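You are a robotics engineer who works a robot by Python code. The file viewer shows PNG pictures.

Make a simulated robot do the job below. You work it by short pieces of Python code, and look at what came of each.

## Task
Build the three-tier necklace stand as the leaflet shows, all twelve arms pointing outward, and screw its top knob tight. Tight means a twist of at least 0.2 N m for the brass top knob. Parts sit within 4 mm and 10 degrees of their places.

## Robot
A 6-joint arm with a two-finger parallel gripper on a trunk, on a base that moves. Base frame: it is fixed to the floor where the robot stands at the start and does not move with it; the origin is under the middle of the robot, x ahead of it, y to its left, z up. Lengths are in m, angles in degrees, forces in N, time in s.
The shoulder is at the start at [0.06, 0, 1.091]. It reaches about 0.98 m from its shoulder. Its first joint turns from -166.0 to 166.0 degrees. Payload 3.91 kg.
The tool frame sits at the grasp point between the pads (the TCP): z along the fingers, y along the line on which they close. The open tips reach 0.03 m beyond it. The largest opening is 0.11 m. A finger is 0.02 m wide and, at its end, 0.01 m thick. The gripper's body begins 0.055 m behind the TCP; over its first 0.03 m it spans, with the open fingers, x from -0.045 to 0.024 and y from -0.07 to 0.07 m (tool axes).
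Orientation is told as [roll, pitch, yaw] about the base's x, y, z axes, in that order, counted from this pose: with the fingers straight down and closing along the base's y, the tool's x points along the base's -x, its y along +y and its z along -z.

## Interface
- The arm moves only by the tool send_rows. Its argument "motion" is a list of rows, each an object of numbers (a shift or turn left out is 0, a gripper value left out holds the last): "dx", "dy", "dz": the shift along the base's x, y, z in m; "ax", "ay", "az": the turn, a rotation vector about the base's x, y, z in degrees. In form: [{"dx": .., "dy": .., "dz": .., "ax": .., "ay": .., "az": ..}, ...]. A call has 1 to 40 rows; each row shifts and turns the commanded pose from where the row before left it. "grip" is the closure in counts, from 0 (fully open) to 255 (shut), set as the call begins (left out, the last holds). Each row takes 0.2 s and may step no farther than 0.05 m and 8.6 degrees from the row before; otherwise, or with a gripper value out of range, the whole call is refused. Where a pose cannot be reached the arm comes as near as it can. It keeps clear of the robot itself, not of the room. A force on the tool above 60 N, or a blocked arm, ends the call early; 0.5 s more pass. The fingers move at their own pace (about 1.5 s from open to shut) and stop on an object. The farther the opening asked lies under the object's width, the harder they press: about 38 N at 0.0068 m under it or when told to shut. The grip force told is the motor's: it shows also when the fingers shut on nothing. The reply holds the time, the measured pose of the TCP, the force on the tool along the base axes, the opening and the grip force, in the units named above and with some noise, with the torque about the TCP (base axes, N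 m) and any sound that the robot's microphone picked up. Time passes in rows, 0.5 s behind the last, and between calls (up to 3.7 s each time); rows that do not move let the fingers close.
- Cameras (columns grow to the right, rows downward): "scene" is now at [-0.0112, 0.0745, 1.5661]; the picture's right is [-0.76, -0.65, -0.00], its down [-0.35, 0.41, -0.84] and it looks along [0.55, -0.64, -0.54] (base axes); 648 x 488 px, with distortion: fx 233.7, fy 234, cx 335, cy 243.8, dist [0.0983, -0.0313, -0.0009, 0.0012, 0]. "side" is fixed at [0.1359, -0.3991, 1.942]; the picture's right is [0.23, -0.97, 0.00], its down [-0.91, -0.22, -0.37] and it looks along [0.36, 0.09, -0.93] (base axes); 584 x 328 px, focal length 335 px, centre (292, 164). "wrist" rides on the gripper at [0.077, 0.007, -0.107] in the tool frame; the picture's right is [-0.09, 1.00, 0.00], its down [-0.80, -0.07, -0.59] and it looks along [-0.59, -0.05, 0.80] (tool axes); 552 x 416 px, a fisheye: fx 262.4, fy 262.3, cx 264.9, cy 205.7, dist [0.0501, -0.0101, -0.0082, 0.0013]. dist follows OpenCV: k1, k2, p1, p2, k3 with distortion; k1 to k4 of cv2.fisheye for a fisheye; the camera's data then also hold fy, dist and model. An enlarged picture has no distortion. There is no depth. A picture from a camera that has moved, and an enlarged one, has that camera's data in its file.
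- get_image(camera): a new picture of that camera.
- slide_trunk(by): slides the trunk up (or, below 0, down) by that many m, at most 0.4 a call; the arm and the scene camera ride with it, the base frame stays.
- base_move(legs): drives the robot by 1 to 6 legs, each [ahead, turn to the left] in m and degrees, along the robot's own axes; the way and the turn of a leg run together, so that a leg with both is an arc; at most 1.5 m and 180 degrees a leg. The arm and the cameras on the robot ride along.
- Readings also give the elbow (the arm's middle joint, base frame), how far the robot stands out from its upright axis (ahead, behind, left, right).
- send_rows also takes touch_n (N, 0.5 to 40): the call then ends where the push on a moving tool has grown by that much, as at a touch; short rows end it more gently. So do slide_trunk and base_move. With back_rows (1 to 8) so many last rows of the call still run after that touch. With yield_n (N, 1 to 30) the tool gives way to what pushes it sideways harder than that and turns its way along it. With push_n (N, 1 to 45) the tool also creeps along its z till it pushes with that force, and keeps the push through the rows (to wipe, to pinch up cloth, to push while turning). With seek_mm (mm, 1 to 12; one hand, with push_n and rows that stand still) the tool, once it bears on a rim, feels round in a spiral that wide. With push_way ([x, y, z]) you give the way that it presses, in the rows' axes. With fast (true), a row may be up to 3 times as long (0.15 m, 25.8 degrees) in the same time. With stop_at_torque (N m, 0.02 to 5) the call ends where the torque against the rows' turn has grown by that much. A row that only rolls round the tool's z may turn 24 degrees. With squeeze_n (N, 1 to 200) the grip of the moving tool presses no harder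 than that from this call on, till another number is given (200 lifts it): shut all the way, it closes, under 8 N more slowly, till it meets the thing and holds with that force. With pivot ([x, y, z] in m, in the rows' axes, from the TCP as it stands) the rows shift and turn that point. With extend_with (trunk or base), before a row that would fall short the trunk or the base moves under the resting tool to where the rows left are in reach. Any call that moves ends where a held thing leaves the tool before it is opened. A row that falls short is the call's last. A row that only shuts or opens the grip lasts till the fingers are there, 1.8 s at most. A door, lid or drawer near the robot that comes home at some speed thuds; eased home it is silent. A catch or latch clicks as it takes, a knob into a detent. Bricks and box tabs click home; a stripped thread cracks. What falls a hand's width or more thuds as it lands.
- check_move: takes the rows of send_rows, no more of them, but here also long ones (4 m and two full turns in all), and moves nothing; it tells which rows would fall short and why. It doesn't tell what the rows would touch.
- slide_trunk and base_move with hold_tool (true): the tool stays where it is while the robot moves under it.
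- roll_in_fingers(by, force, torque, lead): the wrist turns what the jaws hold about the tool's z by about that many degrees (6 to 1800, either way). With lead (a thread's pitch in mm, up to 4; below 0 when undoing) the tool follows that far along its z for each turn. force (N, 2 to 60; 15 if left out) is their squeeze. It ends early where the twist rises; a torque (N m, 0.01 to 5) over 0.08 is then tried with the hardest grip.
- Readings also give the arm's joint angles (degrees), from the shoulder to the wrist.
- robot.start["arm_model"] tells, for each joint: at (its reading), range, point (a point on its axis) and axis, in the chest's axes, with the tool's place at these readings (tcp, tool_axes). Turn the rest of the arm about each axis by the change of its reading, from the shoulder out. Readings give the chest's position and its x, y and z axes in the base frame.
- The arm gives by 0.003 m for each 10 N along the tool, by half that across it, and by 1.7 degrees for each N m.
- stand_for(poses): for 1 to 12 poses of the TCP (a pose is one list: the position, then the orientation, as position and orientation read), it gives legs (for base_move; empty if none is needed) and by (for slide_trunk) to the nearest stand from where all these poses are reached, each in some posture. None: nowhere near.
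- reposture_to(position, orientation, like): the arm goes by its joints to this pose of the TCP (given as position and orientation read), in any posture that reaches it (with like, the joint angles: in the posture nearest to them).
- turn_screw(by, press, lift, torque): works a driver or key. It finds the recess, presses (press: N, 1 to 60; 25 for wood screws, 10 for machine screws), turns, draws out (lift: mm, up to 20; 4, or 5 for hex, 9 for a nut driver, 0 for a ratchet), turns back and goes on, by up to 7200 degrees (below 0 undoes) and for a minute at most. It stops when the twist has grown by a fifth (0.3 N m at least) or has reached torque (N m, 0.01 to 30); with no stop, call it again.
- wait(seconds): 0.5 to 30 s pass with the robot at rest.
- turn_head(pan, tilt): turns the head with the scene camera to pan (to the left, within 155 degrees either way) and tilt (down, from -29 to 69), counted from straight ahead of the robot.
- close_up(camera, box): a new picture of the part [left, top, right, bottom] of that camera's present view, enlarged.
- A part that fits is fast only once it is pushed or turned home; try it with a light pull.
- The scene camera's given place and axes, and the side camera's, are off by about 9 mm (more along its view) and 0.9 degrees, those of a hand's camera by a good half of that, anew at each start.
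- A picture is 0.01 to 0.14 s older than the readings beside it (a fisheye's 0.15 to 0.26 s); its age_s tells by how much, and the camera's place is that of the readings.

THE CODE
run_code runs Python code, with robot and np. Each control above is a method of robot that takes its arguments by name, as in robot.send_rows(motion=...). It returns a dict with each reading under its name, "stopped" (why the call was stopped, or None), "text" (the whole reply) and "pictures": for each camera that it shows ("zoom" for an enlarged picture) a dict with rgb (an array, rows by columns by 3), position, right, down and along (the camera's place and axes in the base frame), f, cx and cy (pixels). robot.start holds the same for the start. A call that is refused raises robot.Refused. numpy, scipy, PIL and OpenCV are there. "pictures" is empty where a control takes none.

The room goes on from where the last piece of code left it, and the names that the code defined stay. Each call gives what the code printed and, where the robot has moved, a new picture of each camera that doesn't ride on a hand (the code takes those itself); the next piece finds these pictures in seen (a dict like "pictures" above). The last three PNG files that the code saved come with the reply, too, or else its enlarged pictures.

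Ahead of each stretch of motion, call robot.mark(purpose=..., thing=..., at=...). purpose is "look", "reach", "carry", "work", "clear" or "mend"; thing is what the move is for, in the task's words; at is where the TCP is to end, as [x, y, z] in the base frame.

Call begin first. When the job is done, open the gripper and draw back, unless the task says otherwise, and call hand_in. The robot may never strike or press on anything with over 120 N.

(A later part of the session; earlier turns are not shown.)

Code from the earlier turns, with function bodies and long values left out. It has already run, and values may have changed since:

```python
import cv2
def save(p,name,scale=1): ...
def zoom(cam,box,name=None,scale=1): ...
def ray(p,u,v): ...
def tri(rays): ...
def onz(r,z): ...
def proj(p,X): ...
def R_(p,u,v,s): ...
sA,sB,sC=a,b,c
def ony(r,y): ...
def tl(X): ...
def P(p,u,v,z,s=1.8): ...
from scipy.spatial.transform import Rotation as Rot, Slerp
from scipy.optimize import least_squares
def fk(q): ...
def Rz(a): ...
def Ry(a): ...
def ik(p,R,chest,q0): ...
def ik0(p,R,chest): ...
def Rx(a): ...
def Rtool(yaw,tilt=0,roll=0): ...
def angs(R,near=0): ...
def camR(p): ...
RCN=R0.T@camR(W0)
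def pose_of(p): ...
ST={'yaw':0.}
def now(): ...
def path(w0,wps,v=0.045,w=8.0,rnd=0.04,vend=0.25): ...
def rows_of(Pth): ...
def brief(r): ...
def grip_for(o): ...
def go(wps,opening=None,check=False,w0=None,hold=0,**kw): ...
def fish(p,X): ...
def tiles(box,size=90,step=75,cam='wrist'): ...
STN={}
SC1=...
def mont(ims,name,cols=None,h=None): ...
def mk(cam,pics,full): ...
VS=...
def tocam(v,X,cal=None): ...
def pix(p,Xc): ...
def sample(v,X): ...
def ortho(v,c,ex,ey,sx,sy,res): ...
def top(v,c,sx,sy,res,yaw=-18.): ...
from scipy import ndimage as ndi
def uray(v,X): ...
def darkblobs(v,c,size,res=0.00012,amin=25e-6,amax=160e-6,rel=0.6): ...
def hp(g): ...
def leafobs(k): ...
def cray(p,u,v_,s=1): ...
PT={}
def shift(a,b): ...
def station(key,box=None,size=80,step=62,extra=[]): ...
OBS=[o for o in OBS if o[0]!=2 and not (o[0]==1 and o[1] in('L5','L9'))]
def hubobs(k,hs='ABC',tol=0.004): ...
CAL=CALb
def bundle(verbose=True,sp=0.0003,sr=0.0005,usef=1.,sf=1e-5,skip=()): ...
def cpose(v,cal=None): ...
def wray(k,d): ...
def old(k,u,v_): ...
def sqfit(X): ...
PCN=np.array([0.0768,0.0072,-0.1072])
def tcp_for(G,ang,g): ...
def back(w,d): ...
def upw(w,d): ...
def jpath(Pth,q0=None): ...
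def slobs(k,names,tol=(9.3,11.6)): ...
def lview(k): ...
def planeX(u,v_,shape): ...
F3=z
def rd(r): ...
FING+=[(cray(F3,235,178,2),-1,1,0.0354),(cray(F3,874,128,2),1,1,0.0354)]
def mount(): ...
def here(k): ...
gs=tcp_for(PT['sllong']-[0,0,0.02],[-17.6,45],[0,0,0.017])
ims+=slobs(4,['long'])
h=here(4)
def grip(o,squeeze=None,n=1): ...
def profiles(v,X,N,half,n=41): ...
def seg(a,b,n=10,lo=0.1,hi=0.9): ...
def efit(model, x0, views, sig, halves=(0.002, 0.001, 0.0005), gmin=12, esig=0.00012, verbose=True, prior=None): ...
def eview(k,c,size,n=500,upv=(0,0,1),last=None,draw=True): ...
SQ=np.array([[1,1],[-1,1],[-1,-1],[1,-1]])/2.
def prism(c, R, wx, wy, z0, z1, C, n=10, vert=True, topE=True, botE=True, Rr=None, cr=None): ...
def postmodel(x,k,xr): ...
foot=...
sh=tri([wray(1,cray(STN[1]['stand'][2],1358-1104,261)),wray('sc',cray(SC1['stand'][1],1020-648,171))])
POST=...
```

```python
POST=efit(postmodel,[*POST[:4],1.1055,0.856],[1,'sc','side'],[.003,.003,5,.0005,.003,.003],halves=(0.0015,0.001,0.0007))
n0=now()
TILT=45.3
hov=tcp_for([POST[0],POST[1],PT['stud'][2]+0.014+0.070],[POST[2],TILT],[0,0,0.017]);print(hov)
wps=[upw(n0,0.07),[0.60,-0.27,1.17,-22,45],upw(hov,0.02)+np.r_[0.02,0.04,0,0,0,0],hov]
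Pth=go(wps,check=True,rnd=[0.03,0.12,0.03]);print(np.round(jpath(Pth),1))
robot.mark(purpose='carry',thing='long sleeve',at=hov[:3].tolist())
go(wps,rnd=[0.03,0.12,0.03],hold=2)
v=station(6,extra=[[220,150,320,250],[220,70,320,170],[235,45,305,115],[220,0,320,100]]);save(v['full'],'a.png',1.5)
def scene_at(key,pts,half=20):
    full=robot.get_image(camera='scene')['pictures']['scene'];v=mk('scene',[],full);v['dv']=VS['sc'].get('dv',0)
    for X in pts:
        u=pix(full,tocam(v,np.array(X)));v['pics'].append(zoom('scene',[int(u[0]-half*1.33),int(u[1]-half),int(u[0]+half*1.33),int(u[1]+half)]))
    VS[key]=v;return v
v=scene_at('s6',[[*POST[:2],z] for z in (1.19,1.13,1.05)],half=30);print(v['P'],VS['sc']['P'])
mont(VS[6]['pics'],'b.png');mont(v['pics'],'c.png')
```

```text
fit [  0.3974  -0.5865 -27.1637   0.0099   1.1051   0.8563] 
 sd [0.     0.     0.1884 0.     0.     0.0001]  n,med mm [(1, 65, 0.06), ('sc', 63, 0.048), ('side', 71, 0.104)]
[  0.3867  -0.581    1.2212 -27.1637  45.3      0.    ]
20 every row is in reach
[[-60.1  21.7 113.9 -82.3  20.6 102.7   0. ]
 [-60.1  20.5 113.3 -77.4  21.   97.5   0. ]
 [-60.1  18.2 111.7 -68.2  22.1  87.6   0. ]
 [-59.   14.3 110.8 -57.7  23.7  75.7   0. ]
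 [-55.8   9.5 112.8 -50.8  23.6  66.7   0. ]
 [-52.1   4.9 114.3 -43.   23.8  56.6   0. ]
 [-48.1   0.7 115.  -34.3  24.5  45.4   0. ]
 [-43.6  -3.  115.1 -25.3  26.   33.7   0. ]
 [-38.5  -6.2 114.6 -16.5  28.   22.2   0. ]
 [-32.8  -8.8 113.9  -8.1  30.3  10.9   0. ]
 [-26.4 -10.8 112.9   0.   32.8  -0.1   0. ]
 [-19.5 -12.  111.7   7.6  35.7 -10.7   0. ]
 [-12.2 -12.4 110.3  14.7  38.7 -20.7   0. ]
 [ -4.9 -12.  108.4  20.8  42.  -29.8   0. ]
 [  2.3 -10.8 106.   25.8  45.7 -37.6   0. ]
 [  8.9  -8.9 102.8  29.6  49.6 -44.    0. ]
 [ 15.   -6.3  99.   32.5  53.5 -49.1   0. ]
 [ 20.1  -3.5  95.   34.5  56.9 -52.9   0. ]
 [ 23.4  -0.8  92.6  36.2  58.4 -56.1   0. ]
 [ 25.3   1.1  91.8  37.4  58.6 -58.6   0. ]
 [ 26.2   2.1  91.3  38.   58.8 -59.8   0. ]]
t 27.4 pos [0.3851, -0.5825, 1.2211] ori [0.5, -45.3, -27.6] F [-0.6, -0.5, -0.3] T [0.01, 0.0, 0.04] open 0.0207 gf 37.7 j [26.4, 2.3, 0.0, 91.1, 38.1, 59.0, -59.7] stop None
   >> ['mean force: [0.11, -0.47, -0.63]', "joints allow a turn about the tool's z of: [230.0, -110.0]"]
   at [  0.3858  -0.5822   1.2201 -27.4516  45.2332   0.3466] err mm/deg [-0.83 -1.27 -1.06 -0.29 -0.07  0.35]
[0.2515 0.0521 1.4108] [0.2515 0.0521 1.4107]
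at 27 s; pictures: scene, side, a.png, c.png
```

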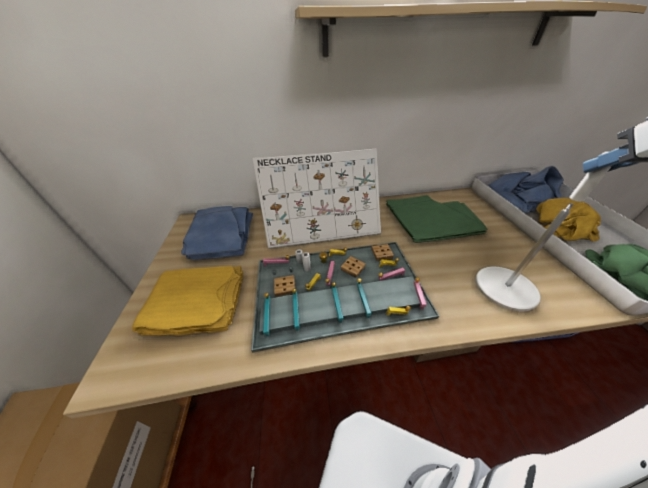

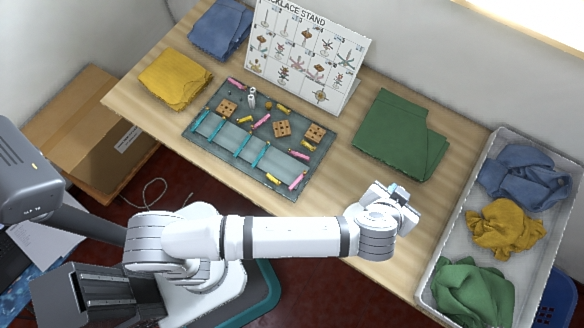

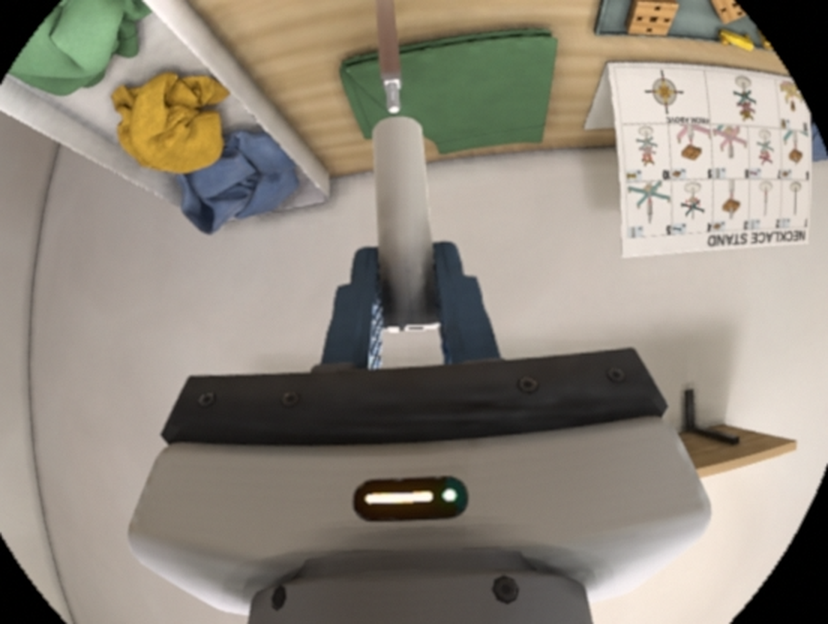

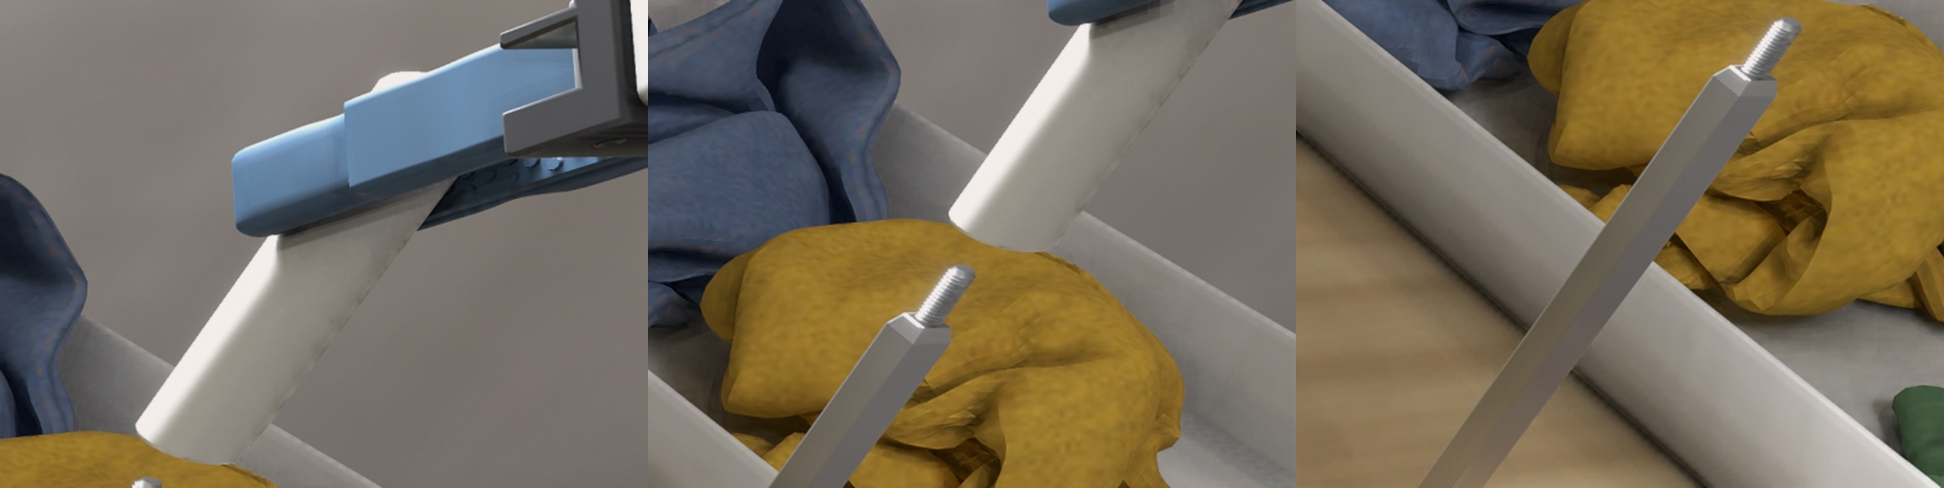

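```python
def wz(k,X,half=35):
    v=VS[k];u=pix(v['full'],tocam(v,np.array(X,float)));H,Wd=v['full']['rgb'].shape[:2]
    a=1.33 if v['cam']=='scene' else 1.78 if v['cam']=='side' else 1
    b=[int(np.clip(u[0]-half*a,0,Wd-2*half*a)),int(np.clip(u[1]-half,0,H-2*half))];b+=[b[0]+int(2*half*a),b[1]+2*half]
    p=zoom(v['cam'],b);v['pics'].append(p);return p
VS[6]['pics']+=tiles([390,0,550,170],size=60,step=48);VS[6]['r']=ST['r']
print(leafobs(6));ims=hubobs(6,'C')
def studobs(k):
    im,X=top(VS[k],PT['stud'],0.016,0.016,0.00005);g=ndi.gaussian_filter(im.min(2).astype(float),2);box=ndi.uniform_filter(g,50);j,i=np.unravel_index(box.argmax(),box.shape)
    return im,X
im,X=studobs(6);mont([im,eview(6,PT['stud'],0.05,320,draw=False)]+[cv2.resize(i,(320,320)) for i in ims],'a.png');Xs=X
```

```text
45
6 C off [-0.4839 -1.8876  0.    ] [7.55, 10.54, 7.59, 7.63, 7.68]
at 27 s; pictures: a.png
```

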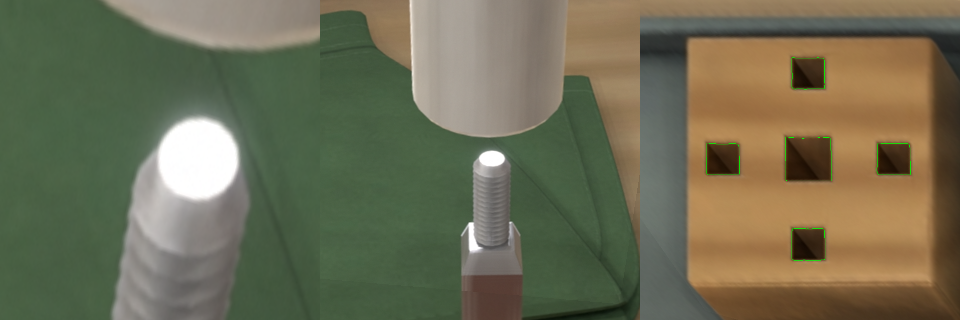

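```python
OBS.append((6,'stud',uray(VS[6],Xs[158,198]),1.))
OBS[:]=[o for o in OBS if not (o[0]==4 and o[1]=='sllong')]
bundle(sp=0.0008,sr=0.0015)
VS['s6']['dv']=VS['sc']['dv']
print(here(6),now(),PT['stud'])
POST=efit(postmodel,[*PT['stud'][:2],POST[2],0.010,PT['stud'][2]-0.020,PT['stud'][2]-0.269],[6,'s6'],[.003,.003,5,.0005,.003,.003],halves=(0.0015,0.001,0.0005))
imsP=[eview(k,[POST[0],POST[1],1.10],0.06,400) for k in (6,'s6')]
def circ(c,R,r,a0,a1,n):
    a=np.radians(np.linspace(a0,a1,n));return np.c_[c+r*(np.cos(a)[:,None]*R[:,0]+np.sin(a)[:,None]*R[:,1]),-np.sin(a)[:,None]*R[:,0]+np.cos(a)[:,None]*R[:,1]]
def cylmodel(Lvis):
    def m(x,k,xr):
        c=x[:3];R=Rot.from_rotvec([x[3],x[4],0],degrees=True).as_matrix();r=x[5];C=cpose(VS[k])[0];Cl=R.T@(C-c);az=np.arctan2(Cl[1],Cl[0]);be=np.arccos(r/np.hypot(*Cl[:2]));out=[]
        for s in (1,-1):
            p=c+r*(np.cos(az+s*be)*R[:,0]+np.sin(az+s*be)*R[:,1]);out.append(seg(p+R[:,2]*0.002,p+R[:,2]*Lvis,25,0,1))
        out.append(circ(c,R,r-0.0004,np.degrees(az)-55,np.degrees(az)+55,14))
        return np.vstack(out)
    return m
h=here(6);b0=h[:3]+Rtool(*h[3:])@[0,0,0.017]-[0,0,0.07];print(b0)
CY=efit(cylmodel(0.05),[*b0,0,0,0.011],[6,'s6'],[.003,.003,.003,1,1,.0003],halves=(0.003,0.0015,0.0007))
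mont(imsP+[eview(k,CY[:3]+[0,0,0.02],0.08,400) for k in (6,'s6')],'a.png',cols=4)
print('sleeve bottom - post mm',(CY[:2]-POST[:2])*1e3,'gap',CY[2]-PT['stud'][2])
```

```text
cost 51.224078211118716 nfev 14 fs [-0. -0.  0.] [0. 0. 0.]
wrist mm [ -4.48   0.21 -12.97] deg [ 0.208  0.026 -0.109] sd [0.31 0.66 0.92] [0.119 0.095 0.055]
scene mm [ 5.65  1.2  -5.51] deg [ 0.018 -0.492  0.292] sd [1.39 1.6  1.43] [0.146 0.126 0.104]
side mm [-2.47  0.82  0.31] deg [-0.331  0.546  0.095] sd [1.73 2.35 1.87] [0.146 0.11  0.123]
 view 1 57 rms 0.29 dv [-3.67 -1.45 -4.16] [ 0.382  0.279 -0.28 ]
 view 2 25 rms 0.4 dv [-0.85  0.89  1.11] [-0.109  0.008  0.004]
 view sc 64 rms 0.28 dv [ 0.06  0.01 -0.06] [ 0.    -0.004  0.003]
 view side 62 rms 0.3 dv [-0.02  0.01  0.  ] [-0.003  0.005  0.001]
 view 3 30 rms 0.58 dv [ 0.55 -0.69  0.12] [-0.004 -0.066  0.023]
 view 4 20 rms 0.55 dv [-0.1   0.33 -1.16] [ 0.021  0.006 -0.038]
 view 6 51 rms 0.2 dv [ 0.38  0.09 -0.06] [0.043 0.006 0.049]
fing [ 0.6  0.  -0.8 -0.2 -1.1  0.   0.7 -0.5  0.2 -0.7  0.1  1.1] [0.0096 0.0293 0.0005]
bad []
[  0.386   -0.5819   1.2201 -27.5024  45.1929   0.4204] [  0.3858  -0.5822   1.2201 -27.4516  45.2332   0.3466] [ 0.3972 -0.5877  1.1251]
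fit [  0.397   -0.5877 -27.3665   0.0099   1.1051   0.8561] 
 sd [0.     0.0001 0.6656 0.     0.0001 0.003 ]  n,med mm [(6, 15, 0.035), ('s6', 30, 0.045)]
[ 0.3967 -0.5873  1.1381]
fit [ 0.3957 -0.5862  1.1384  0.4179  0.1454  0.0112] 
 sd [0.0001 0.0001 0.0001 0.1088 0.1107 0.    ]  n,med mm [(6, 61, 0.021), ('s6', 39, 0.04)]
sleeve bottom - post mm [-1.285   1.4648] gap 0.013302483772037021
at 27 s; pictures: a.png
```

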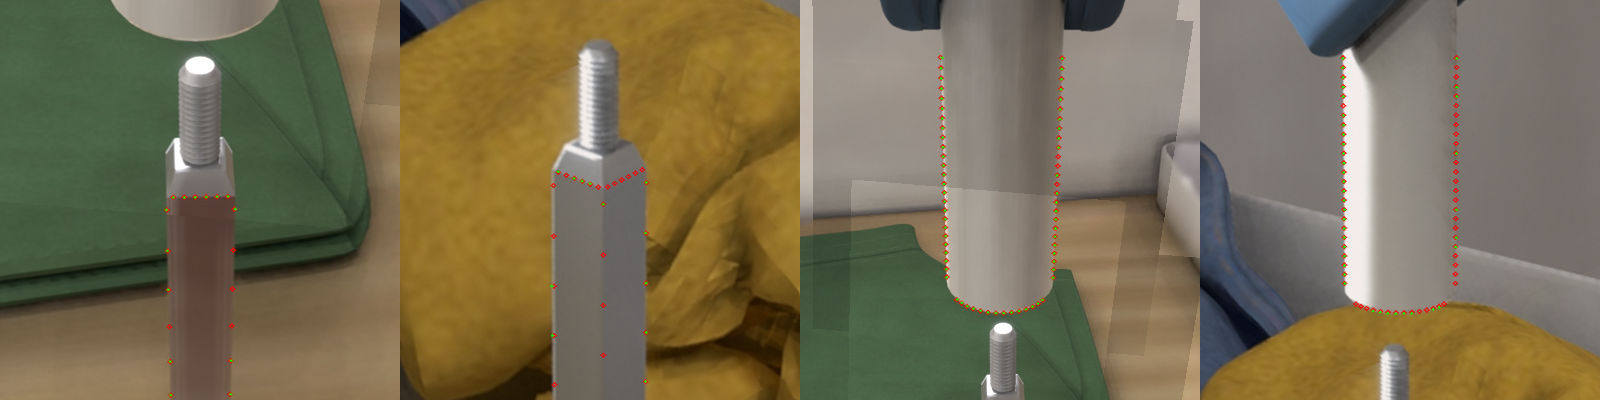

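```python
def moved(h,c_from,c_to,dR):
    R=dR@Rtool(*h[3:]);return np.r_[np.asarray(c_to)+dR@(h[:3]-c_from),angs(R,h[3])]
h=here(6)
dR=Rot.from_rotvec([-CY[3],-CY[4],0],degrees=True).as_matrix()
dR=Rz(-27.2-angs(dR@Rtool(*h[3:]),h[3])[0])@dR
ZS=PT['stud'][2]
w1=moved(h,CY[:3],[*POST[:2],ZS+0.004],dR);w2=upw(w1,-0.044);print(w1)
robot.mark(purpose='carry',thing='long sleeve',at=upw(w1,0.856-ZS-0.004)[:3].tolist())
go([w1,w2],w0=h,v=0.005,w=1,rnd=0.002,vend=0.6,touch_n=5,hold=2)
station(7,extra=[[220,70,320,170],[235,45,305,115],[220,0,320,100]]);scene_at('s7',[[*POST[:2],z] for z in (1.12,1.05)],half=30)
mont([eview(k,[*POST[:2],1.09],0.1,500,draw=False) for k in (7,'s7')],'a.png')
```

```text
[  0.3871  -0.5827   1.2108 -27.2     45.514   -0.0128]
t 30.6 pos [0.3874, -0.5824, 1.1667] ori [0.4, -45.5, -27.7] F [-0.4, 0.6, 0.7] T [0.05, 0.05, 0.01] open 0.0207 gf 37.7 j [26.3, 2.5, 0.0, 99.1, 42.0, 52.5, -66.2] stop None
   >> ['mean force: [-0.78, 0.45, 0.03]', "joints allow a turn about the tool's z of: [230.0, -100.0]"]
   at [  0.3867  -0.5835   1.1676 -27.5033  45.4621   0.3532] err mm/deg [-0.41 -0.73  0.86 -0.3  -0.05  0.37]
at 31 s; pictures: scene, side, a.png
```

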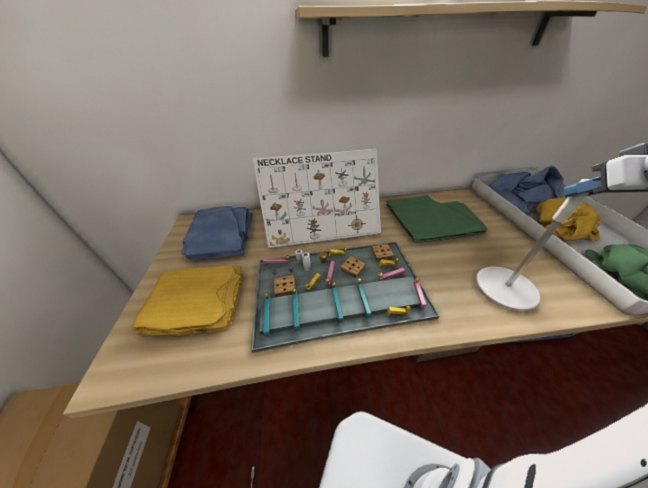

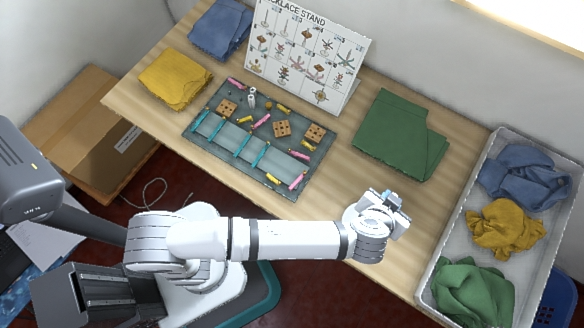

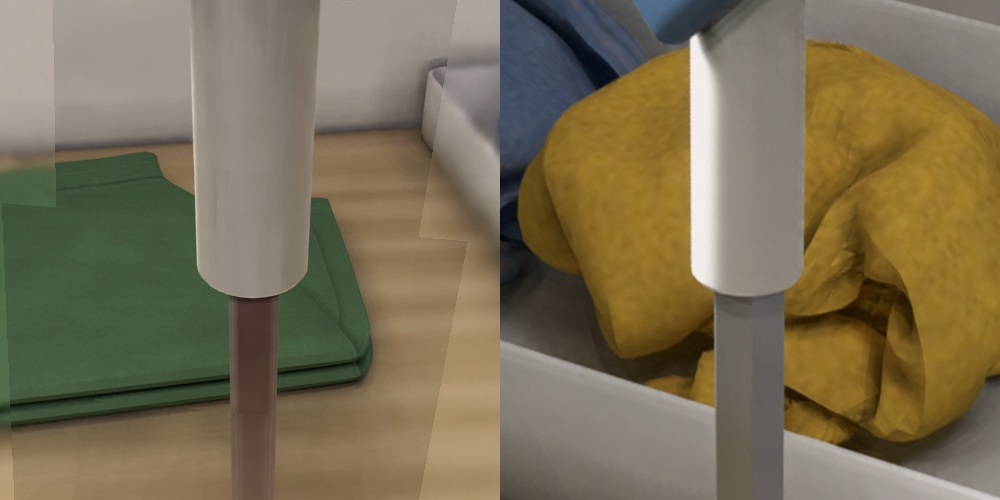

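```python
n0=now()
go([upw(n0,-0.233)],w0=n0,v=0.0065,vend=0.4,touch_n=5,hold=2)
station(8,extra=[[220,70,320,170],[220,150,320,250],[220,0,320,100]]);scene_at('s8',[[*POST[:2],z] for z in (0.88,0.96,1.04,1.12)],half=30)
mont([eview(k,[*POST[:2],0.9],0.14,600,draw=False) for k in (8,'s8')]+[eview('s8',[*POST[:2],1.03],0.22,600,draw=False)],'a.png')
```

```text
t 40.9 pos [0.387, -0.5818, 0.9402] ori [0.3, -45.7, -27.6] F [-0.9, 0.5, 1.5] T [0.01, 0.03, 0.0] open 0.0207 gf 37.9 j [26.4, 15.5, 0.0, 121.1, 76.1, 33.2, -111.0] stop stopped in row 39: the force on the tool changed by as much as was asked; the commanded pose now lies on the row's line, as far along as the tool got
   >> ["joints allow a turn about the tool's z of: [280.0, -60.0]", "stopped in row 39: the force on the tool changed by as much as was asked; the commanded pose now lies on the row's line, as far along as the tool got"]
   at [  0.387   -0.5807   0.9385 -27.4433  45.662    0.2779] err mm/deg [ 0.36  2.76  3.86  0.06  0.2  -0.08]
at 41 s; pictures: scene, side, a.png
```

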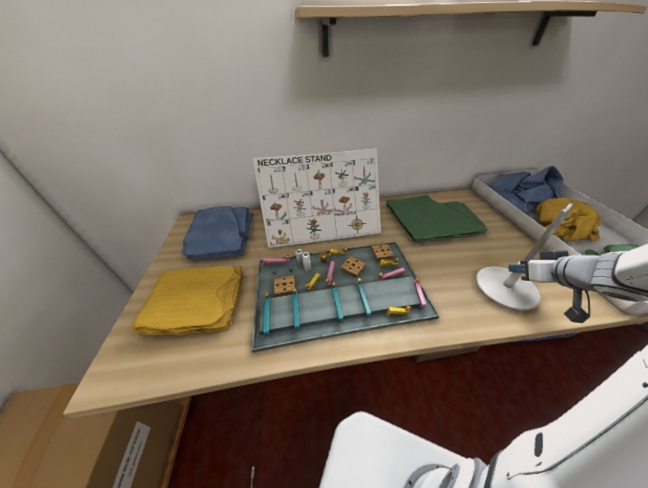

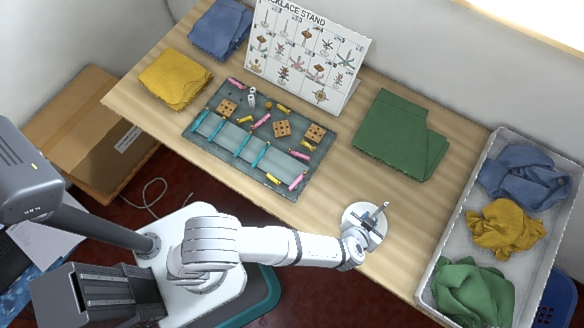

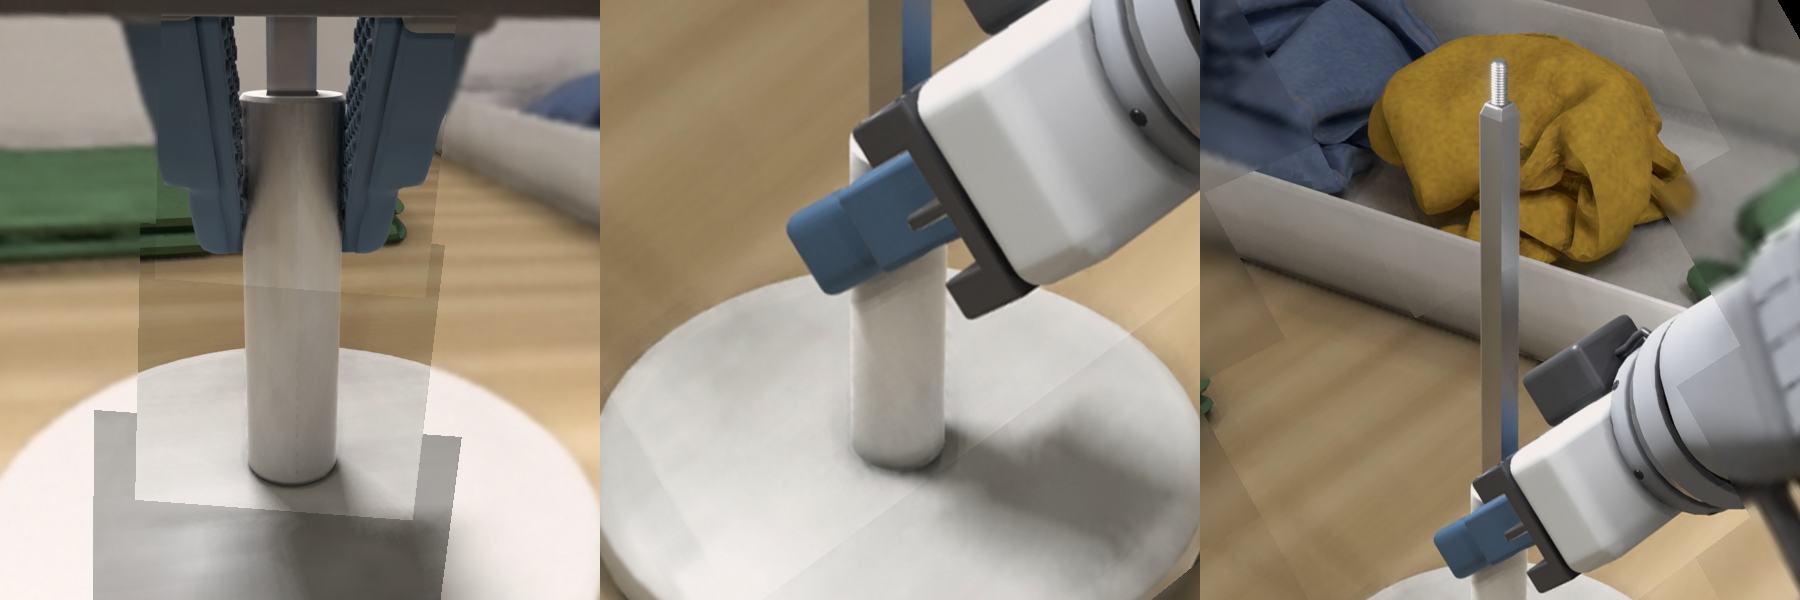

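```python
TY=-17.6;TR=Rz(TY);T0=np.r_[PT['hubB0'][:2],0]
def tw(f,l,z): return T0+TR@[f,l,z]
def wt(X): return TR.T@(np.asarray(X)-T0)
print([(n,wt(PT[n])) for n in ('hubA0','hubB0','hubC0','sllong')])
def grid(k,z,f0,f1,l0,l1,res=0.0003):
    im,X=top(VS[k],tw((f0+f1)/2,(l0+l1)/2,z),l1-l0,f1-f0,res,yaw=TY);im=np.ascontiguousarray(im)
    for l in np.arange(np.ceil(l0/.02)*.02,l1,.02):
        u=int((l1-l)/res);cv2.line(im,(u,0),(u,8),(255,255,0),1);cv2.putText(im,'%d'%round(l*1e3),(u-12,20),0,.35,(255,255,0))
    for f in np.arange(np.ceil(f0/.02)*.02,f1,.02):
        u=int((f1-f)/res);cv2.line(im,(0,u),(8,u),(255,255,0),1);cv2.putText(im,'%d'%round(f*1e3),(10,u+4),0,.35,(255,255,0))
    return im
mont([grid(2,0.868,-0.2,0.1,-0.18,0.30)],'a.png');mont([grid('sc',0.868,-0.2,0.1,-0.18,0.30)],'b.png')
mont([eview(4,tw(0.062,0.235,0.857),0.09,600,draw=False),eview(1,tw(-0.165,-0.07,0.857),0.09,600,draw=False),eview(2,tw(-0.01,-0.105,0.857),0.09,600,draw=False)],'c.png')
```

```text
[('hubA0', array([-0.0343,  0.2191,  0.8615])), ('hubB0', array([0.    , 0.    , 0.8615])), ('hubC0', array([ 0.0448, -0.1136,  0.8616])), ('sllong', array([0.0284, 0.1978, 0.9339]))]
at 41 s; pictures: a.png, b.png, c.png
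```

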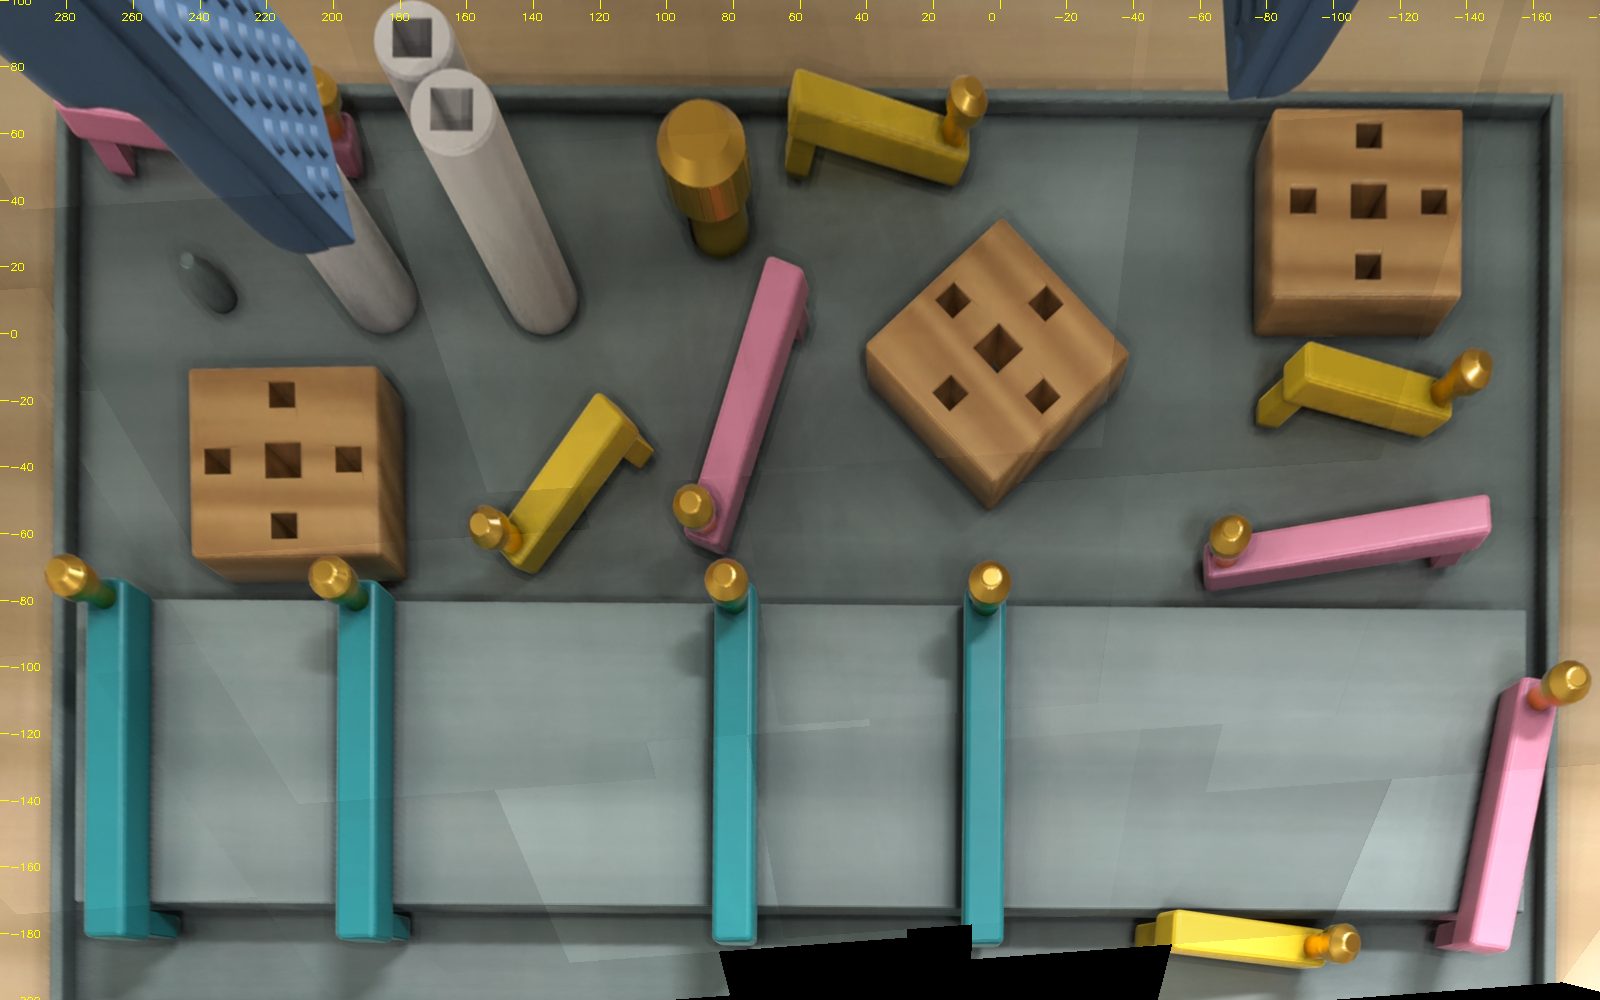

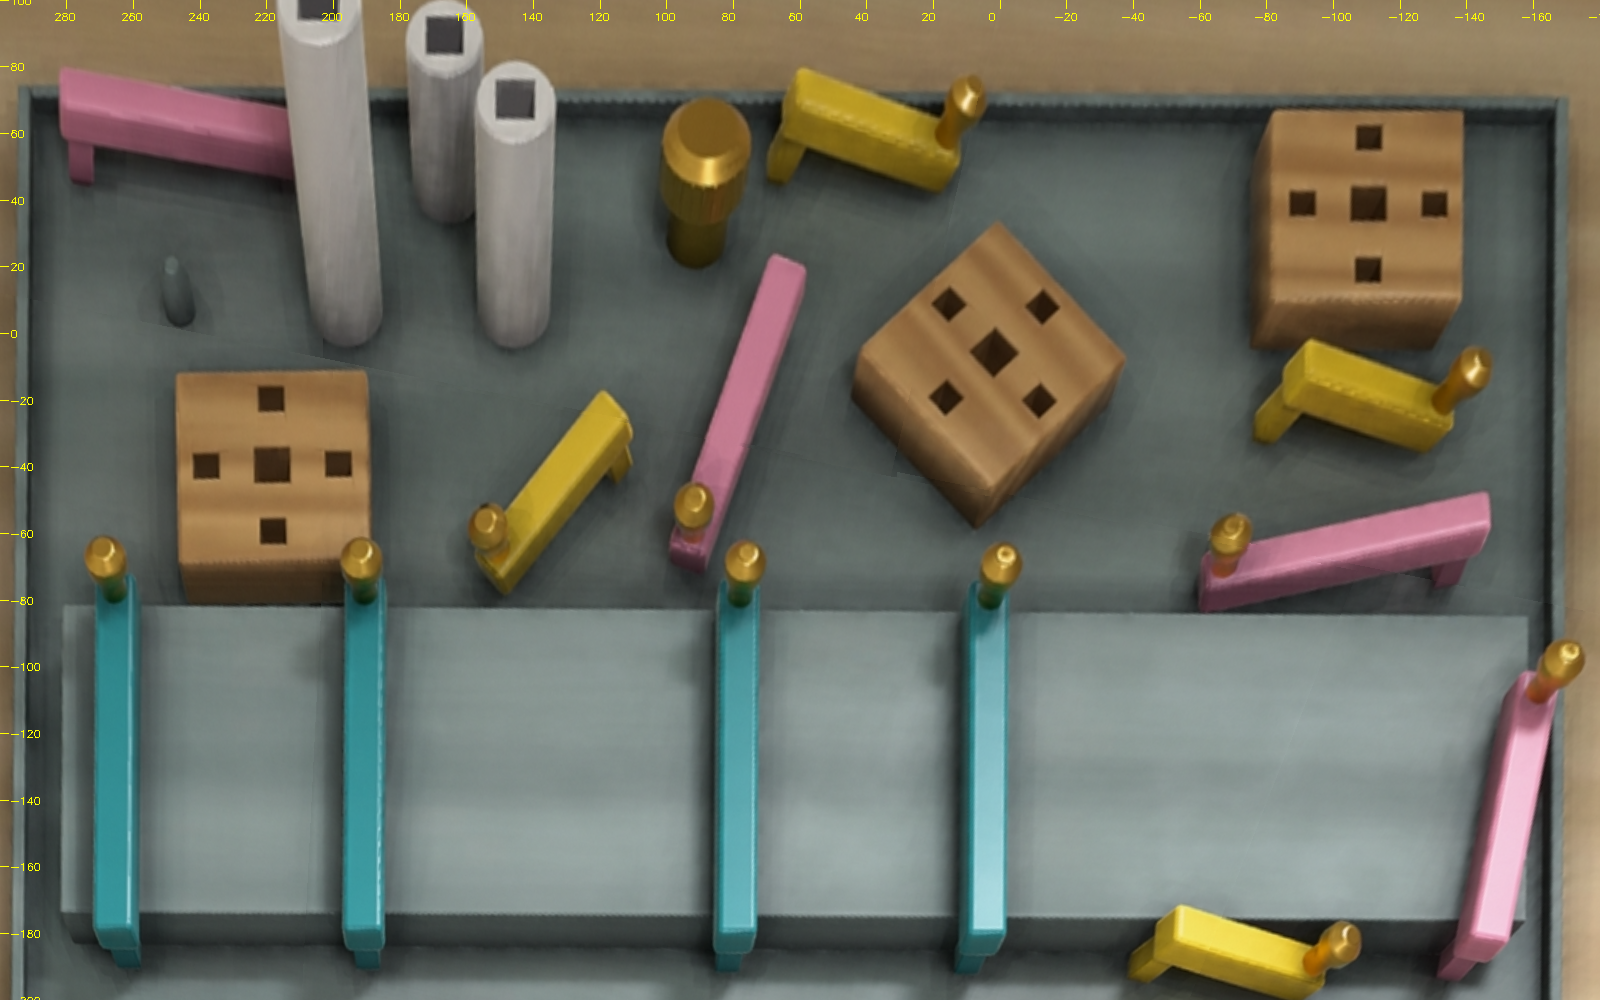

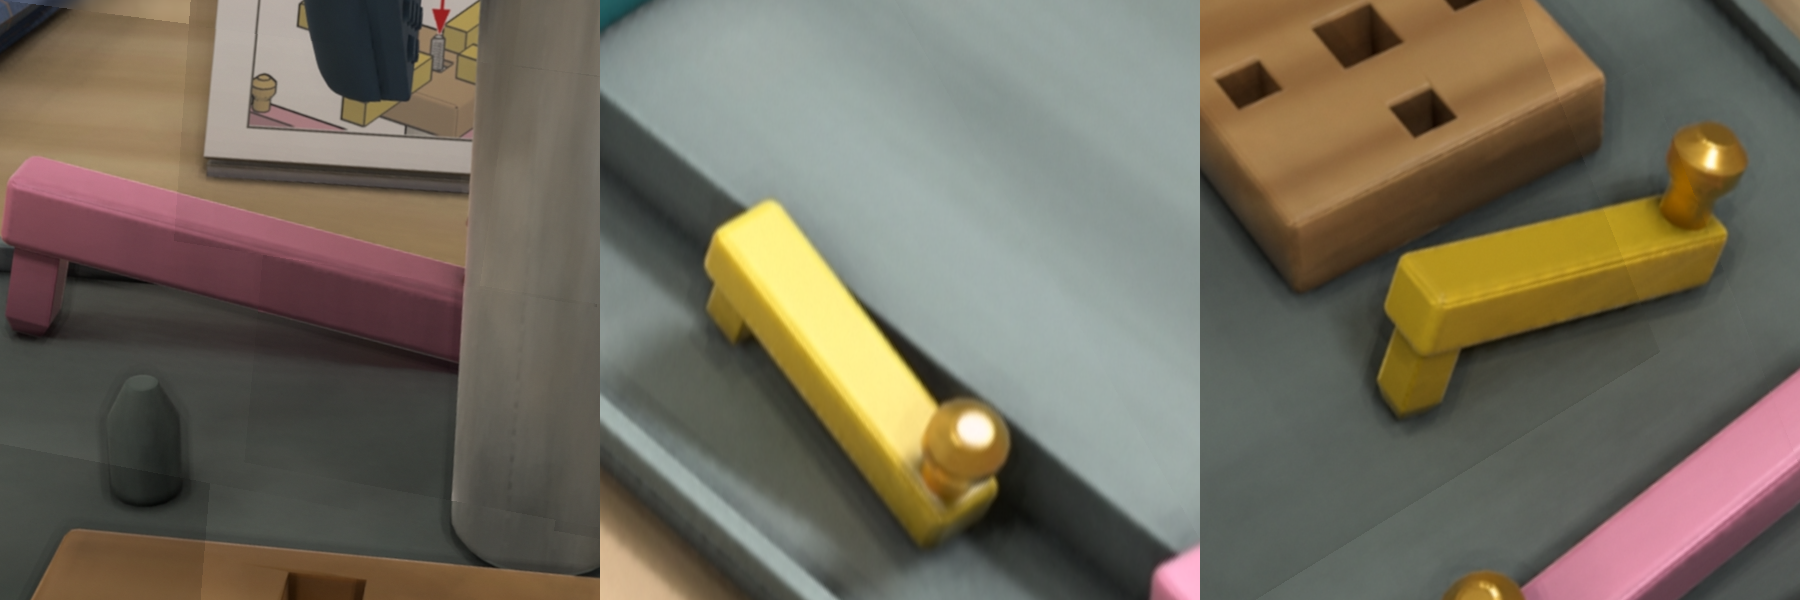

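```python
from scipy.spatial import ConvexHull
def boxv(x0,x1,y0,y1,z0,z1): return np.array([[x,y,z] for x in (x0,x1) for y in (y0,y1) for z in (z0,z1)],float)
def ringv(cx,r,z,n=20): a=np.arange(n)*2*np.pi/n;return np.c_[cx+r*np.cos(a),r*np.sin(a),np.full(n,z)]
# dims: L,w,h,a(peg centre from end),p(peg),pl(peg length),kx(knob from end),kz(ring height over bar),kr
DN=['L','w','h','a','p','pl','kx','kz','kr']
DIM=dict(w=0.0105,h=0.012,a=0.005,p=0.007,pl=0.013,kx=0.005,kz=0.011,kr=0.006);LEN={'T':0.105,'P':0.080,'Y':0.052};RB=0.001
def armparts(d):
    L,w,h,a,p,pl,kx,kz,kr=d
    bar=boxv(-a+RB,L-a-RB,-w/2+RB,w/2-RB,RB,h-RB)
    peg=np.vstack([boxv(-p/2,p/2,-p/2,p/2,-pl+0.0012,0.0005),boxv(-p/2+.001,p/2-.001,-p/2+.001,p/2-.001,-pl,-pl)[::2]])
    kc=L-a-kx;knob=np.vstack([ringv(kc,kr,h+kz),ringv(kc,0.003,h+kz+0.0035),ringv(kc,0.0035,h+kz-0.005)])
    return [(bar,RB),(peg,0.),(knob,0.)]
def hits(C,X,V,grow):
    eq=ConvexHull(V).equations;D=X-C;num=-(eq[:,:3]@C+eq[:,3]-grow);den=D@eq[:,:3].T
    with np.errstate(all='ignore'): t=num[None]/den
    t0=np.where(den<0,t,-np.inf).max(1);t1=np.where(den>0,t,np.inf).min(1);return (t0<t1),t0
def silmodel(partsfn,occ=None,step=0.0015,use=None):
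    cache={}
    def m(x,k,xr):
        key=(k,xr.tobytes());C=cpose(VS[k])[0]
        if key not in cache:
            ps=partsfn(xr,k);sel=[]
            for i,(V,r) in enumerate(ps):
                if use is not None and i not in use: continue
                d=V.mean(0)-C;d/=np.linalg.norm(d);e1=np.cross(d,[.3,.5,.81]);e1/=np.linalg.norm(e1);e2=np.cross(d,e1)
                uv=np.c_[(V-C)@e1,(V-C)@e2]/((V-C)@d)[:,None];hv=ConvexHull(uv).vertices
                for a_,b_ in zip(hv,np.roll(hv,-1)):
                    ln=np.linalg.norm(np.cross(V[b_]-V[a_],d))
                    if ln<0.0006: continue
                    n=max(1,min(24,int(ln/step)));ts=(np.arange(n)+.5)/n;X=V[a_]+(V[b_]-V[a_])*ts[:,None]
                    N=np.cross(V[b_]-V[a_],X-C);N/=np.linalg.norm(N,axis=1)[:,None];sg=np.sign(((X-V.mean(0))*N).sum(1));X=X+N*(sg*r)[:,None];ok=np.ones(n,bool)
                    for j,(V2,r2) in enumerate(ps):
                        if j!=i:
                            hh,t0=hits(C,X,V2,r2+0.0006);ok&=~(hh&((t0<1.02)|(i+j==1)))
                    for V2 in (occ(k) if occ else []):
                        hh,t0=hits(C,X,V2,0.001);ok&=~(hh&(t0<1.0))
                    sel+=[(i,a_,b_,t,s) for t,s in zip(ts[ok],sg[ok])]
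            cache[key]=np.array(sel).reshape(-1,5)
        Sx=cache[key];ps=partsfn(x,k);off=np.cumsum([0]+[len(V) for V,r in ps]);VV=np.vstack([V for V,r in ps]);pi=Sx[:,0].astype(int)
        A=VV[off[pi]+Sx[:,1].astype(int)];B=VV[off[pi]+Sx[:,2].astype(int)];X=A+(B-A)*Sx[:,3:4];Tn=(B-A)/np.linalg.norm(B-A,axis=1)[:,None]
        N=np.cross(Tn,X-C);N/=np.linalg.norm(N,axis=1)[:,None];rr=np.array([r for V,r in ps])[pi]
        return np.c_[X+N*(Sx[:,4]*rr)[:,None],Tn]
    return m
def Robj(a): return Rot.from_euler('ZYX',a,degrees=True).as_matrix()   # yaw, pitch (knob end down +), roll
def armworld(x,k=None): R=Robj(x[3:6]);return [(V@R.T+x[:3],r) for V,r in armparts(x[6:])]
def dims(t): return [LEN[t]]+[DIM[n] for n in DN[1:]]
G0={'P1':(74.5,281,73,204,9.5),'Y1':(74.5,61.5,70.6,10,15),'Y2':(-21,117,-58,153,15),'P3':(21,64,-51.5,92,9.5),'Y3':(-7.4,-92,-11.6,-141.6,15),'P2':(-53,-146.4,-61,-69,9.5),'Y4':(-177.5,-52.5,-183,-102.6,15),'P4':(-183,-147,-104,-160,0),
    'T1':(-179,265.5,-73,265.5,0),'T2':(-179,191.5,-74,191.5,0),'T3':(-180,79.5,-75,79.5,0),'T4':(-180,4.5,-75,4.5,0)}
ARM={}
for n,(f0,l0,f1,l1,pt) in G0.items():
    yaw=np.degrees(np.arctan2(l1-l0,f1-f0))+TY;R=Robj([yaw,pt,0]);ARM[n]=np.r_[tw(f0/1e3,l0/1e3,0.868)-R@[-0.005,0,0.012],yaw,pt,0,dims(n[0])]
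VS['side']['pics']+=[]
sigP=[.003]*3+[3,3,1.]
res={};ims=[]
for n in ['Y2','P3','Y3','P2','T2','T3']:
    vs=[1,2,'sc','side']+([3] if n in('Y2','P3') else [])
    print(n);res[n]=efit(silmodel(armworld),ARM[n],vs,sigP+[.003]+[.001]*8,halves=(0.003,0.002,0.001,0.0007))
    c=res[n][:3]+Robj(res[n][3:6])@[res[n][6]/2-.005,0,.006];ims.append(eview(2,c,res[n][6]*1.2+0.015,480))
mont(ims,'a.png',cols=3)
```

```text
Y2
fit [  0.681   -0.1232   0.8601 114.5887  18.5269   0.2714   0.0557   0.0116   0.0114   0.0057   0.0072   0.0145   0.0073   0.0104   0.0053] 
 sd [0.     0.0001 0.0001 0.0843 0.1311 0.1923 0.     0.0001 0.0001 0.0001 0.0001 0.0001 0.0001 0.0001 0.0001]  n,med mm [(1, 57, 0.086), (2, 62, 0.038), ('sc', 47, 0.05), ('side', 47, 0.06), (3, 71, 0.042)]
P3
fit [  0.704   -0.1851   0.8601 140.6553  12.2282   0.398    0.0809   0.0116   0.0115   0.0059   0.0075   0.0146   0.006    0.0125   0.006 ] 
 sd [0.0002 0.0001 0.0001 0.0314 0.0674 0.1384 0.0001 0.     0.0001 0.0002 0.0003 0.0004 0.0001 0.0001 0.    ]  n,med mm [(1, 54, 0.074), (2, 61, 0.036), ('sc', 38, 0.063), ('side', 46, 0.066), (3, 72, 0.023)]
Y3
fit [   0.6317   -0.327     0.8601 -108.7911   17.6159   -0.4198    0.0549    0.0117    0.0112    0.0053    0.0073    0.0144    0.0051    0.0091    0.0058] 
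 sd [0.0001 0.0001 0.0001 0.1316 0.1596 0.2752 0.0001 0.0001 0.0001 0.0001 0.0001 0.0001 0.0001 0.0001 0.    ]  n,med mm [(1, 53, 0.038), (2, 65, 0.048), ('sc', 62, 0.087), ('side', 52, 0.082)]
P2
fit [ 0.5734 -0.3603  0.86   76.1526 12.3214  0.1     0.0808  0.0116  0.0114  0.0058  0.0074  0.0142  0.0061  0.0122  0.0057] 
 sd [0.     0.0001 0.0001 0.0709 0.1036 0.2511 0.0001 0.0001 0.0001 0.0001 0.0001 0.0002 0.0001 0.0001 0.    ]  n,med mm [(1, 68, 0.05), (2, 56, 0.061), ('sc', 50, 0.062), ('side', 50, 0.075)]
T2
fit [  0.5606  -0.0067   0.8594 -18.0384   0.0115  -0.2434   0.105    0.0105   0.0135   0.0049   0.0063   0.0148   0.0057   0.0106   0.0059] 
 sd [0.0001 0.     0.0002 0.0527 0.1243 0.3084 0.0001 0.0001 0.0001 0.0002 0.0002 0.0004 0.0001 0.0002 0.    ]  n,med mm [(1, 17, 0.058), (2, 53, 0.046), ('sc', 54, 0.076), ('side', 26, 0.075)]
T3
fit [  0.5262  -0.113    0.8612 -18.1166  -0.0461  -0.7913   0.1027   0.0111   0.0117   0.0038   0.0081   0.013    0.0044   0.011    0.0061] 
 sd [0.0004 0.0001 0.0001 0.0353 0.0732 0.1633 0.0002 0.     0.0001 0.0004 0.0005 0.0009 0.0001 0.0002 0.    ]  n,med mm [(1, 47, 0.064), (2, 53, 0.047), ('sc', 44, 0.111), ('side', 10, 0.129)]
at 41 s; pictures: a.png
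```

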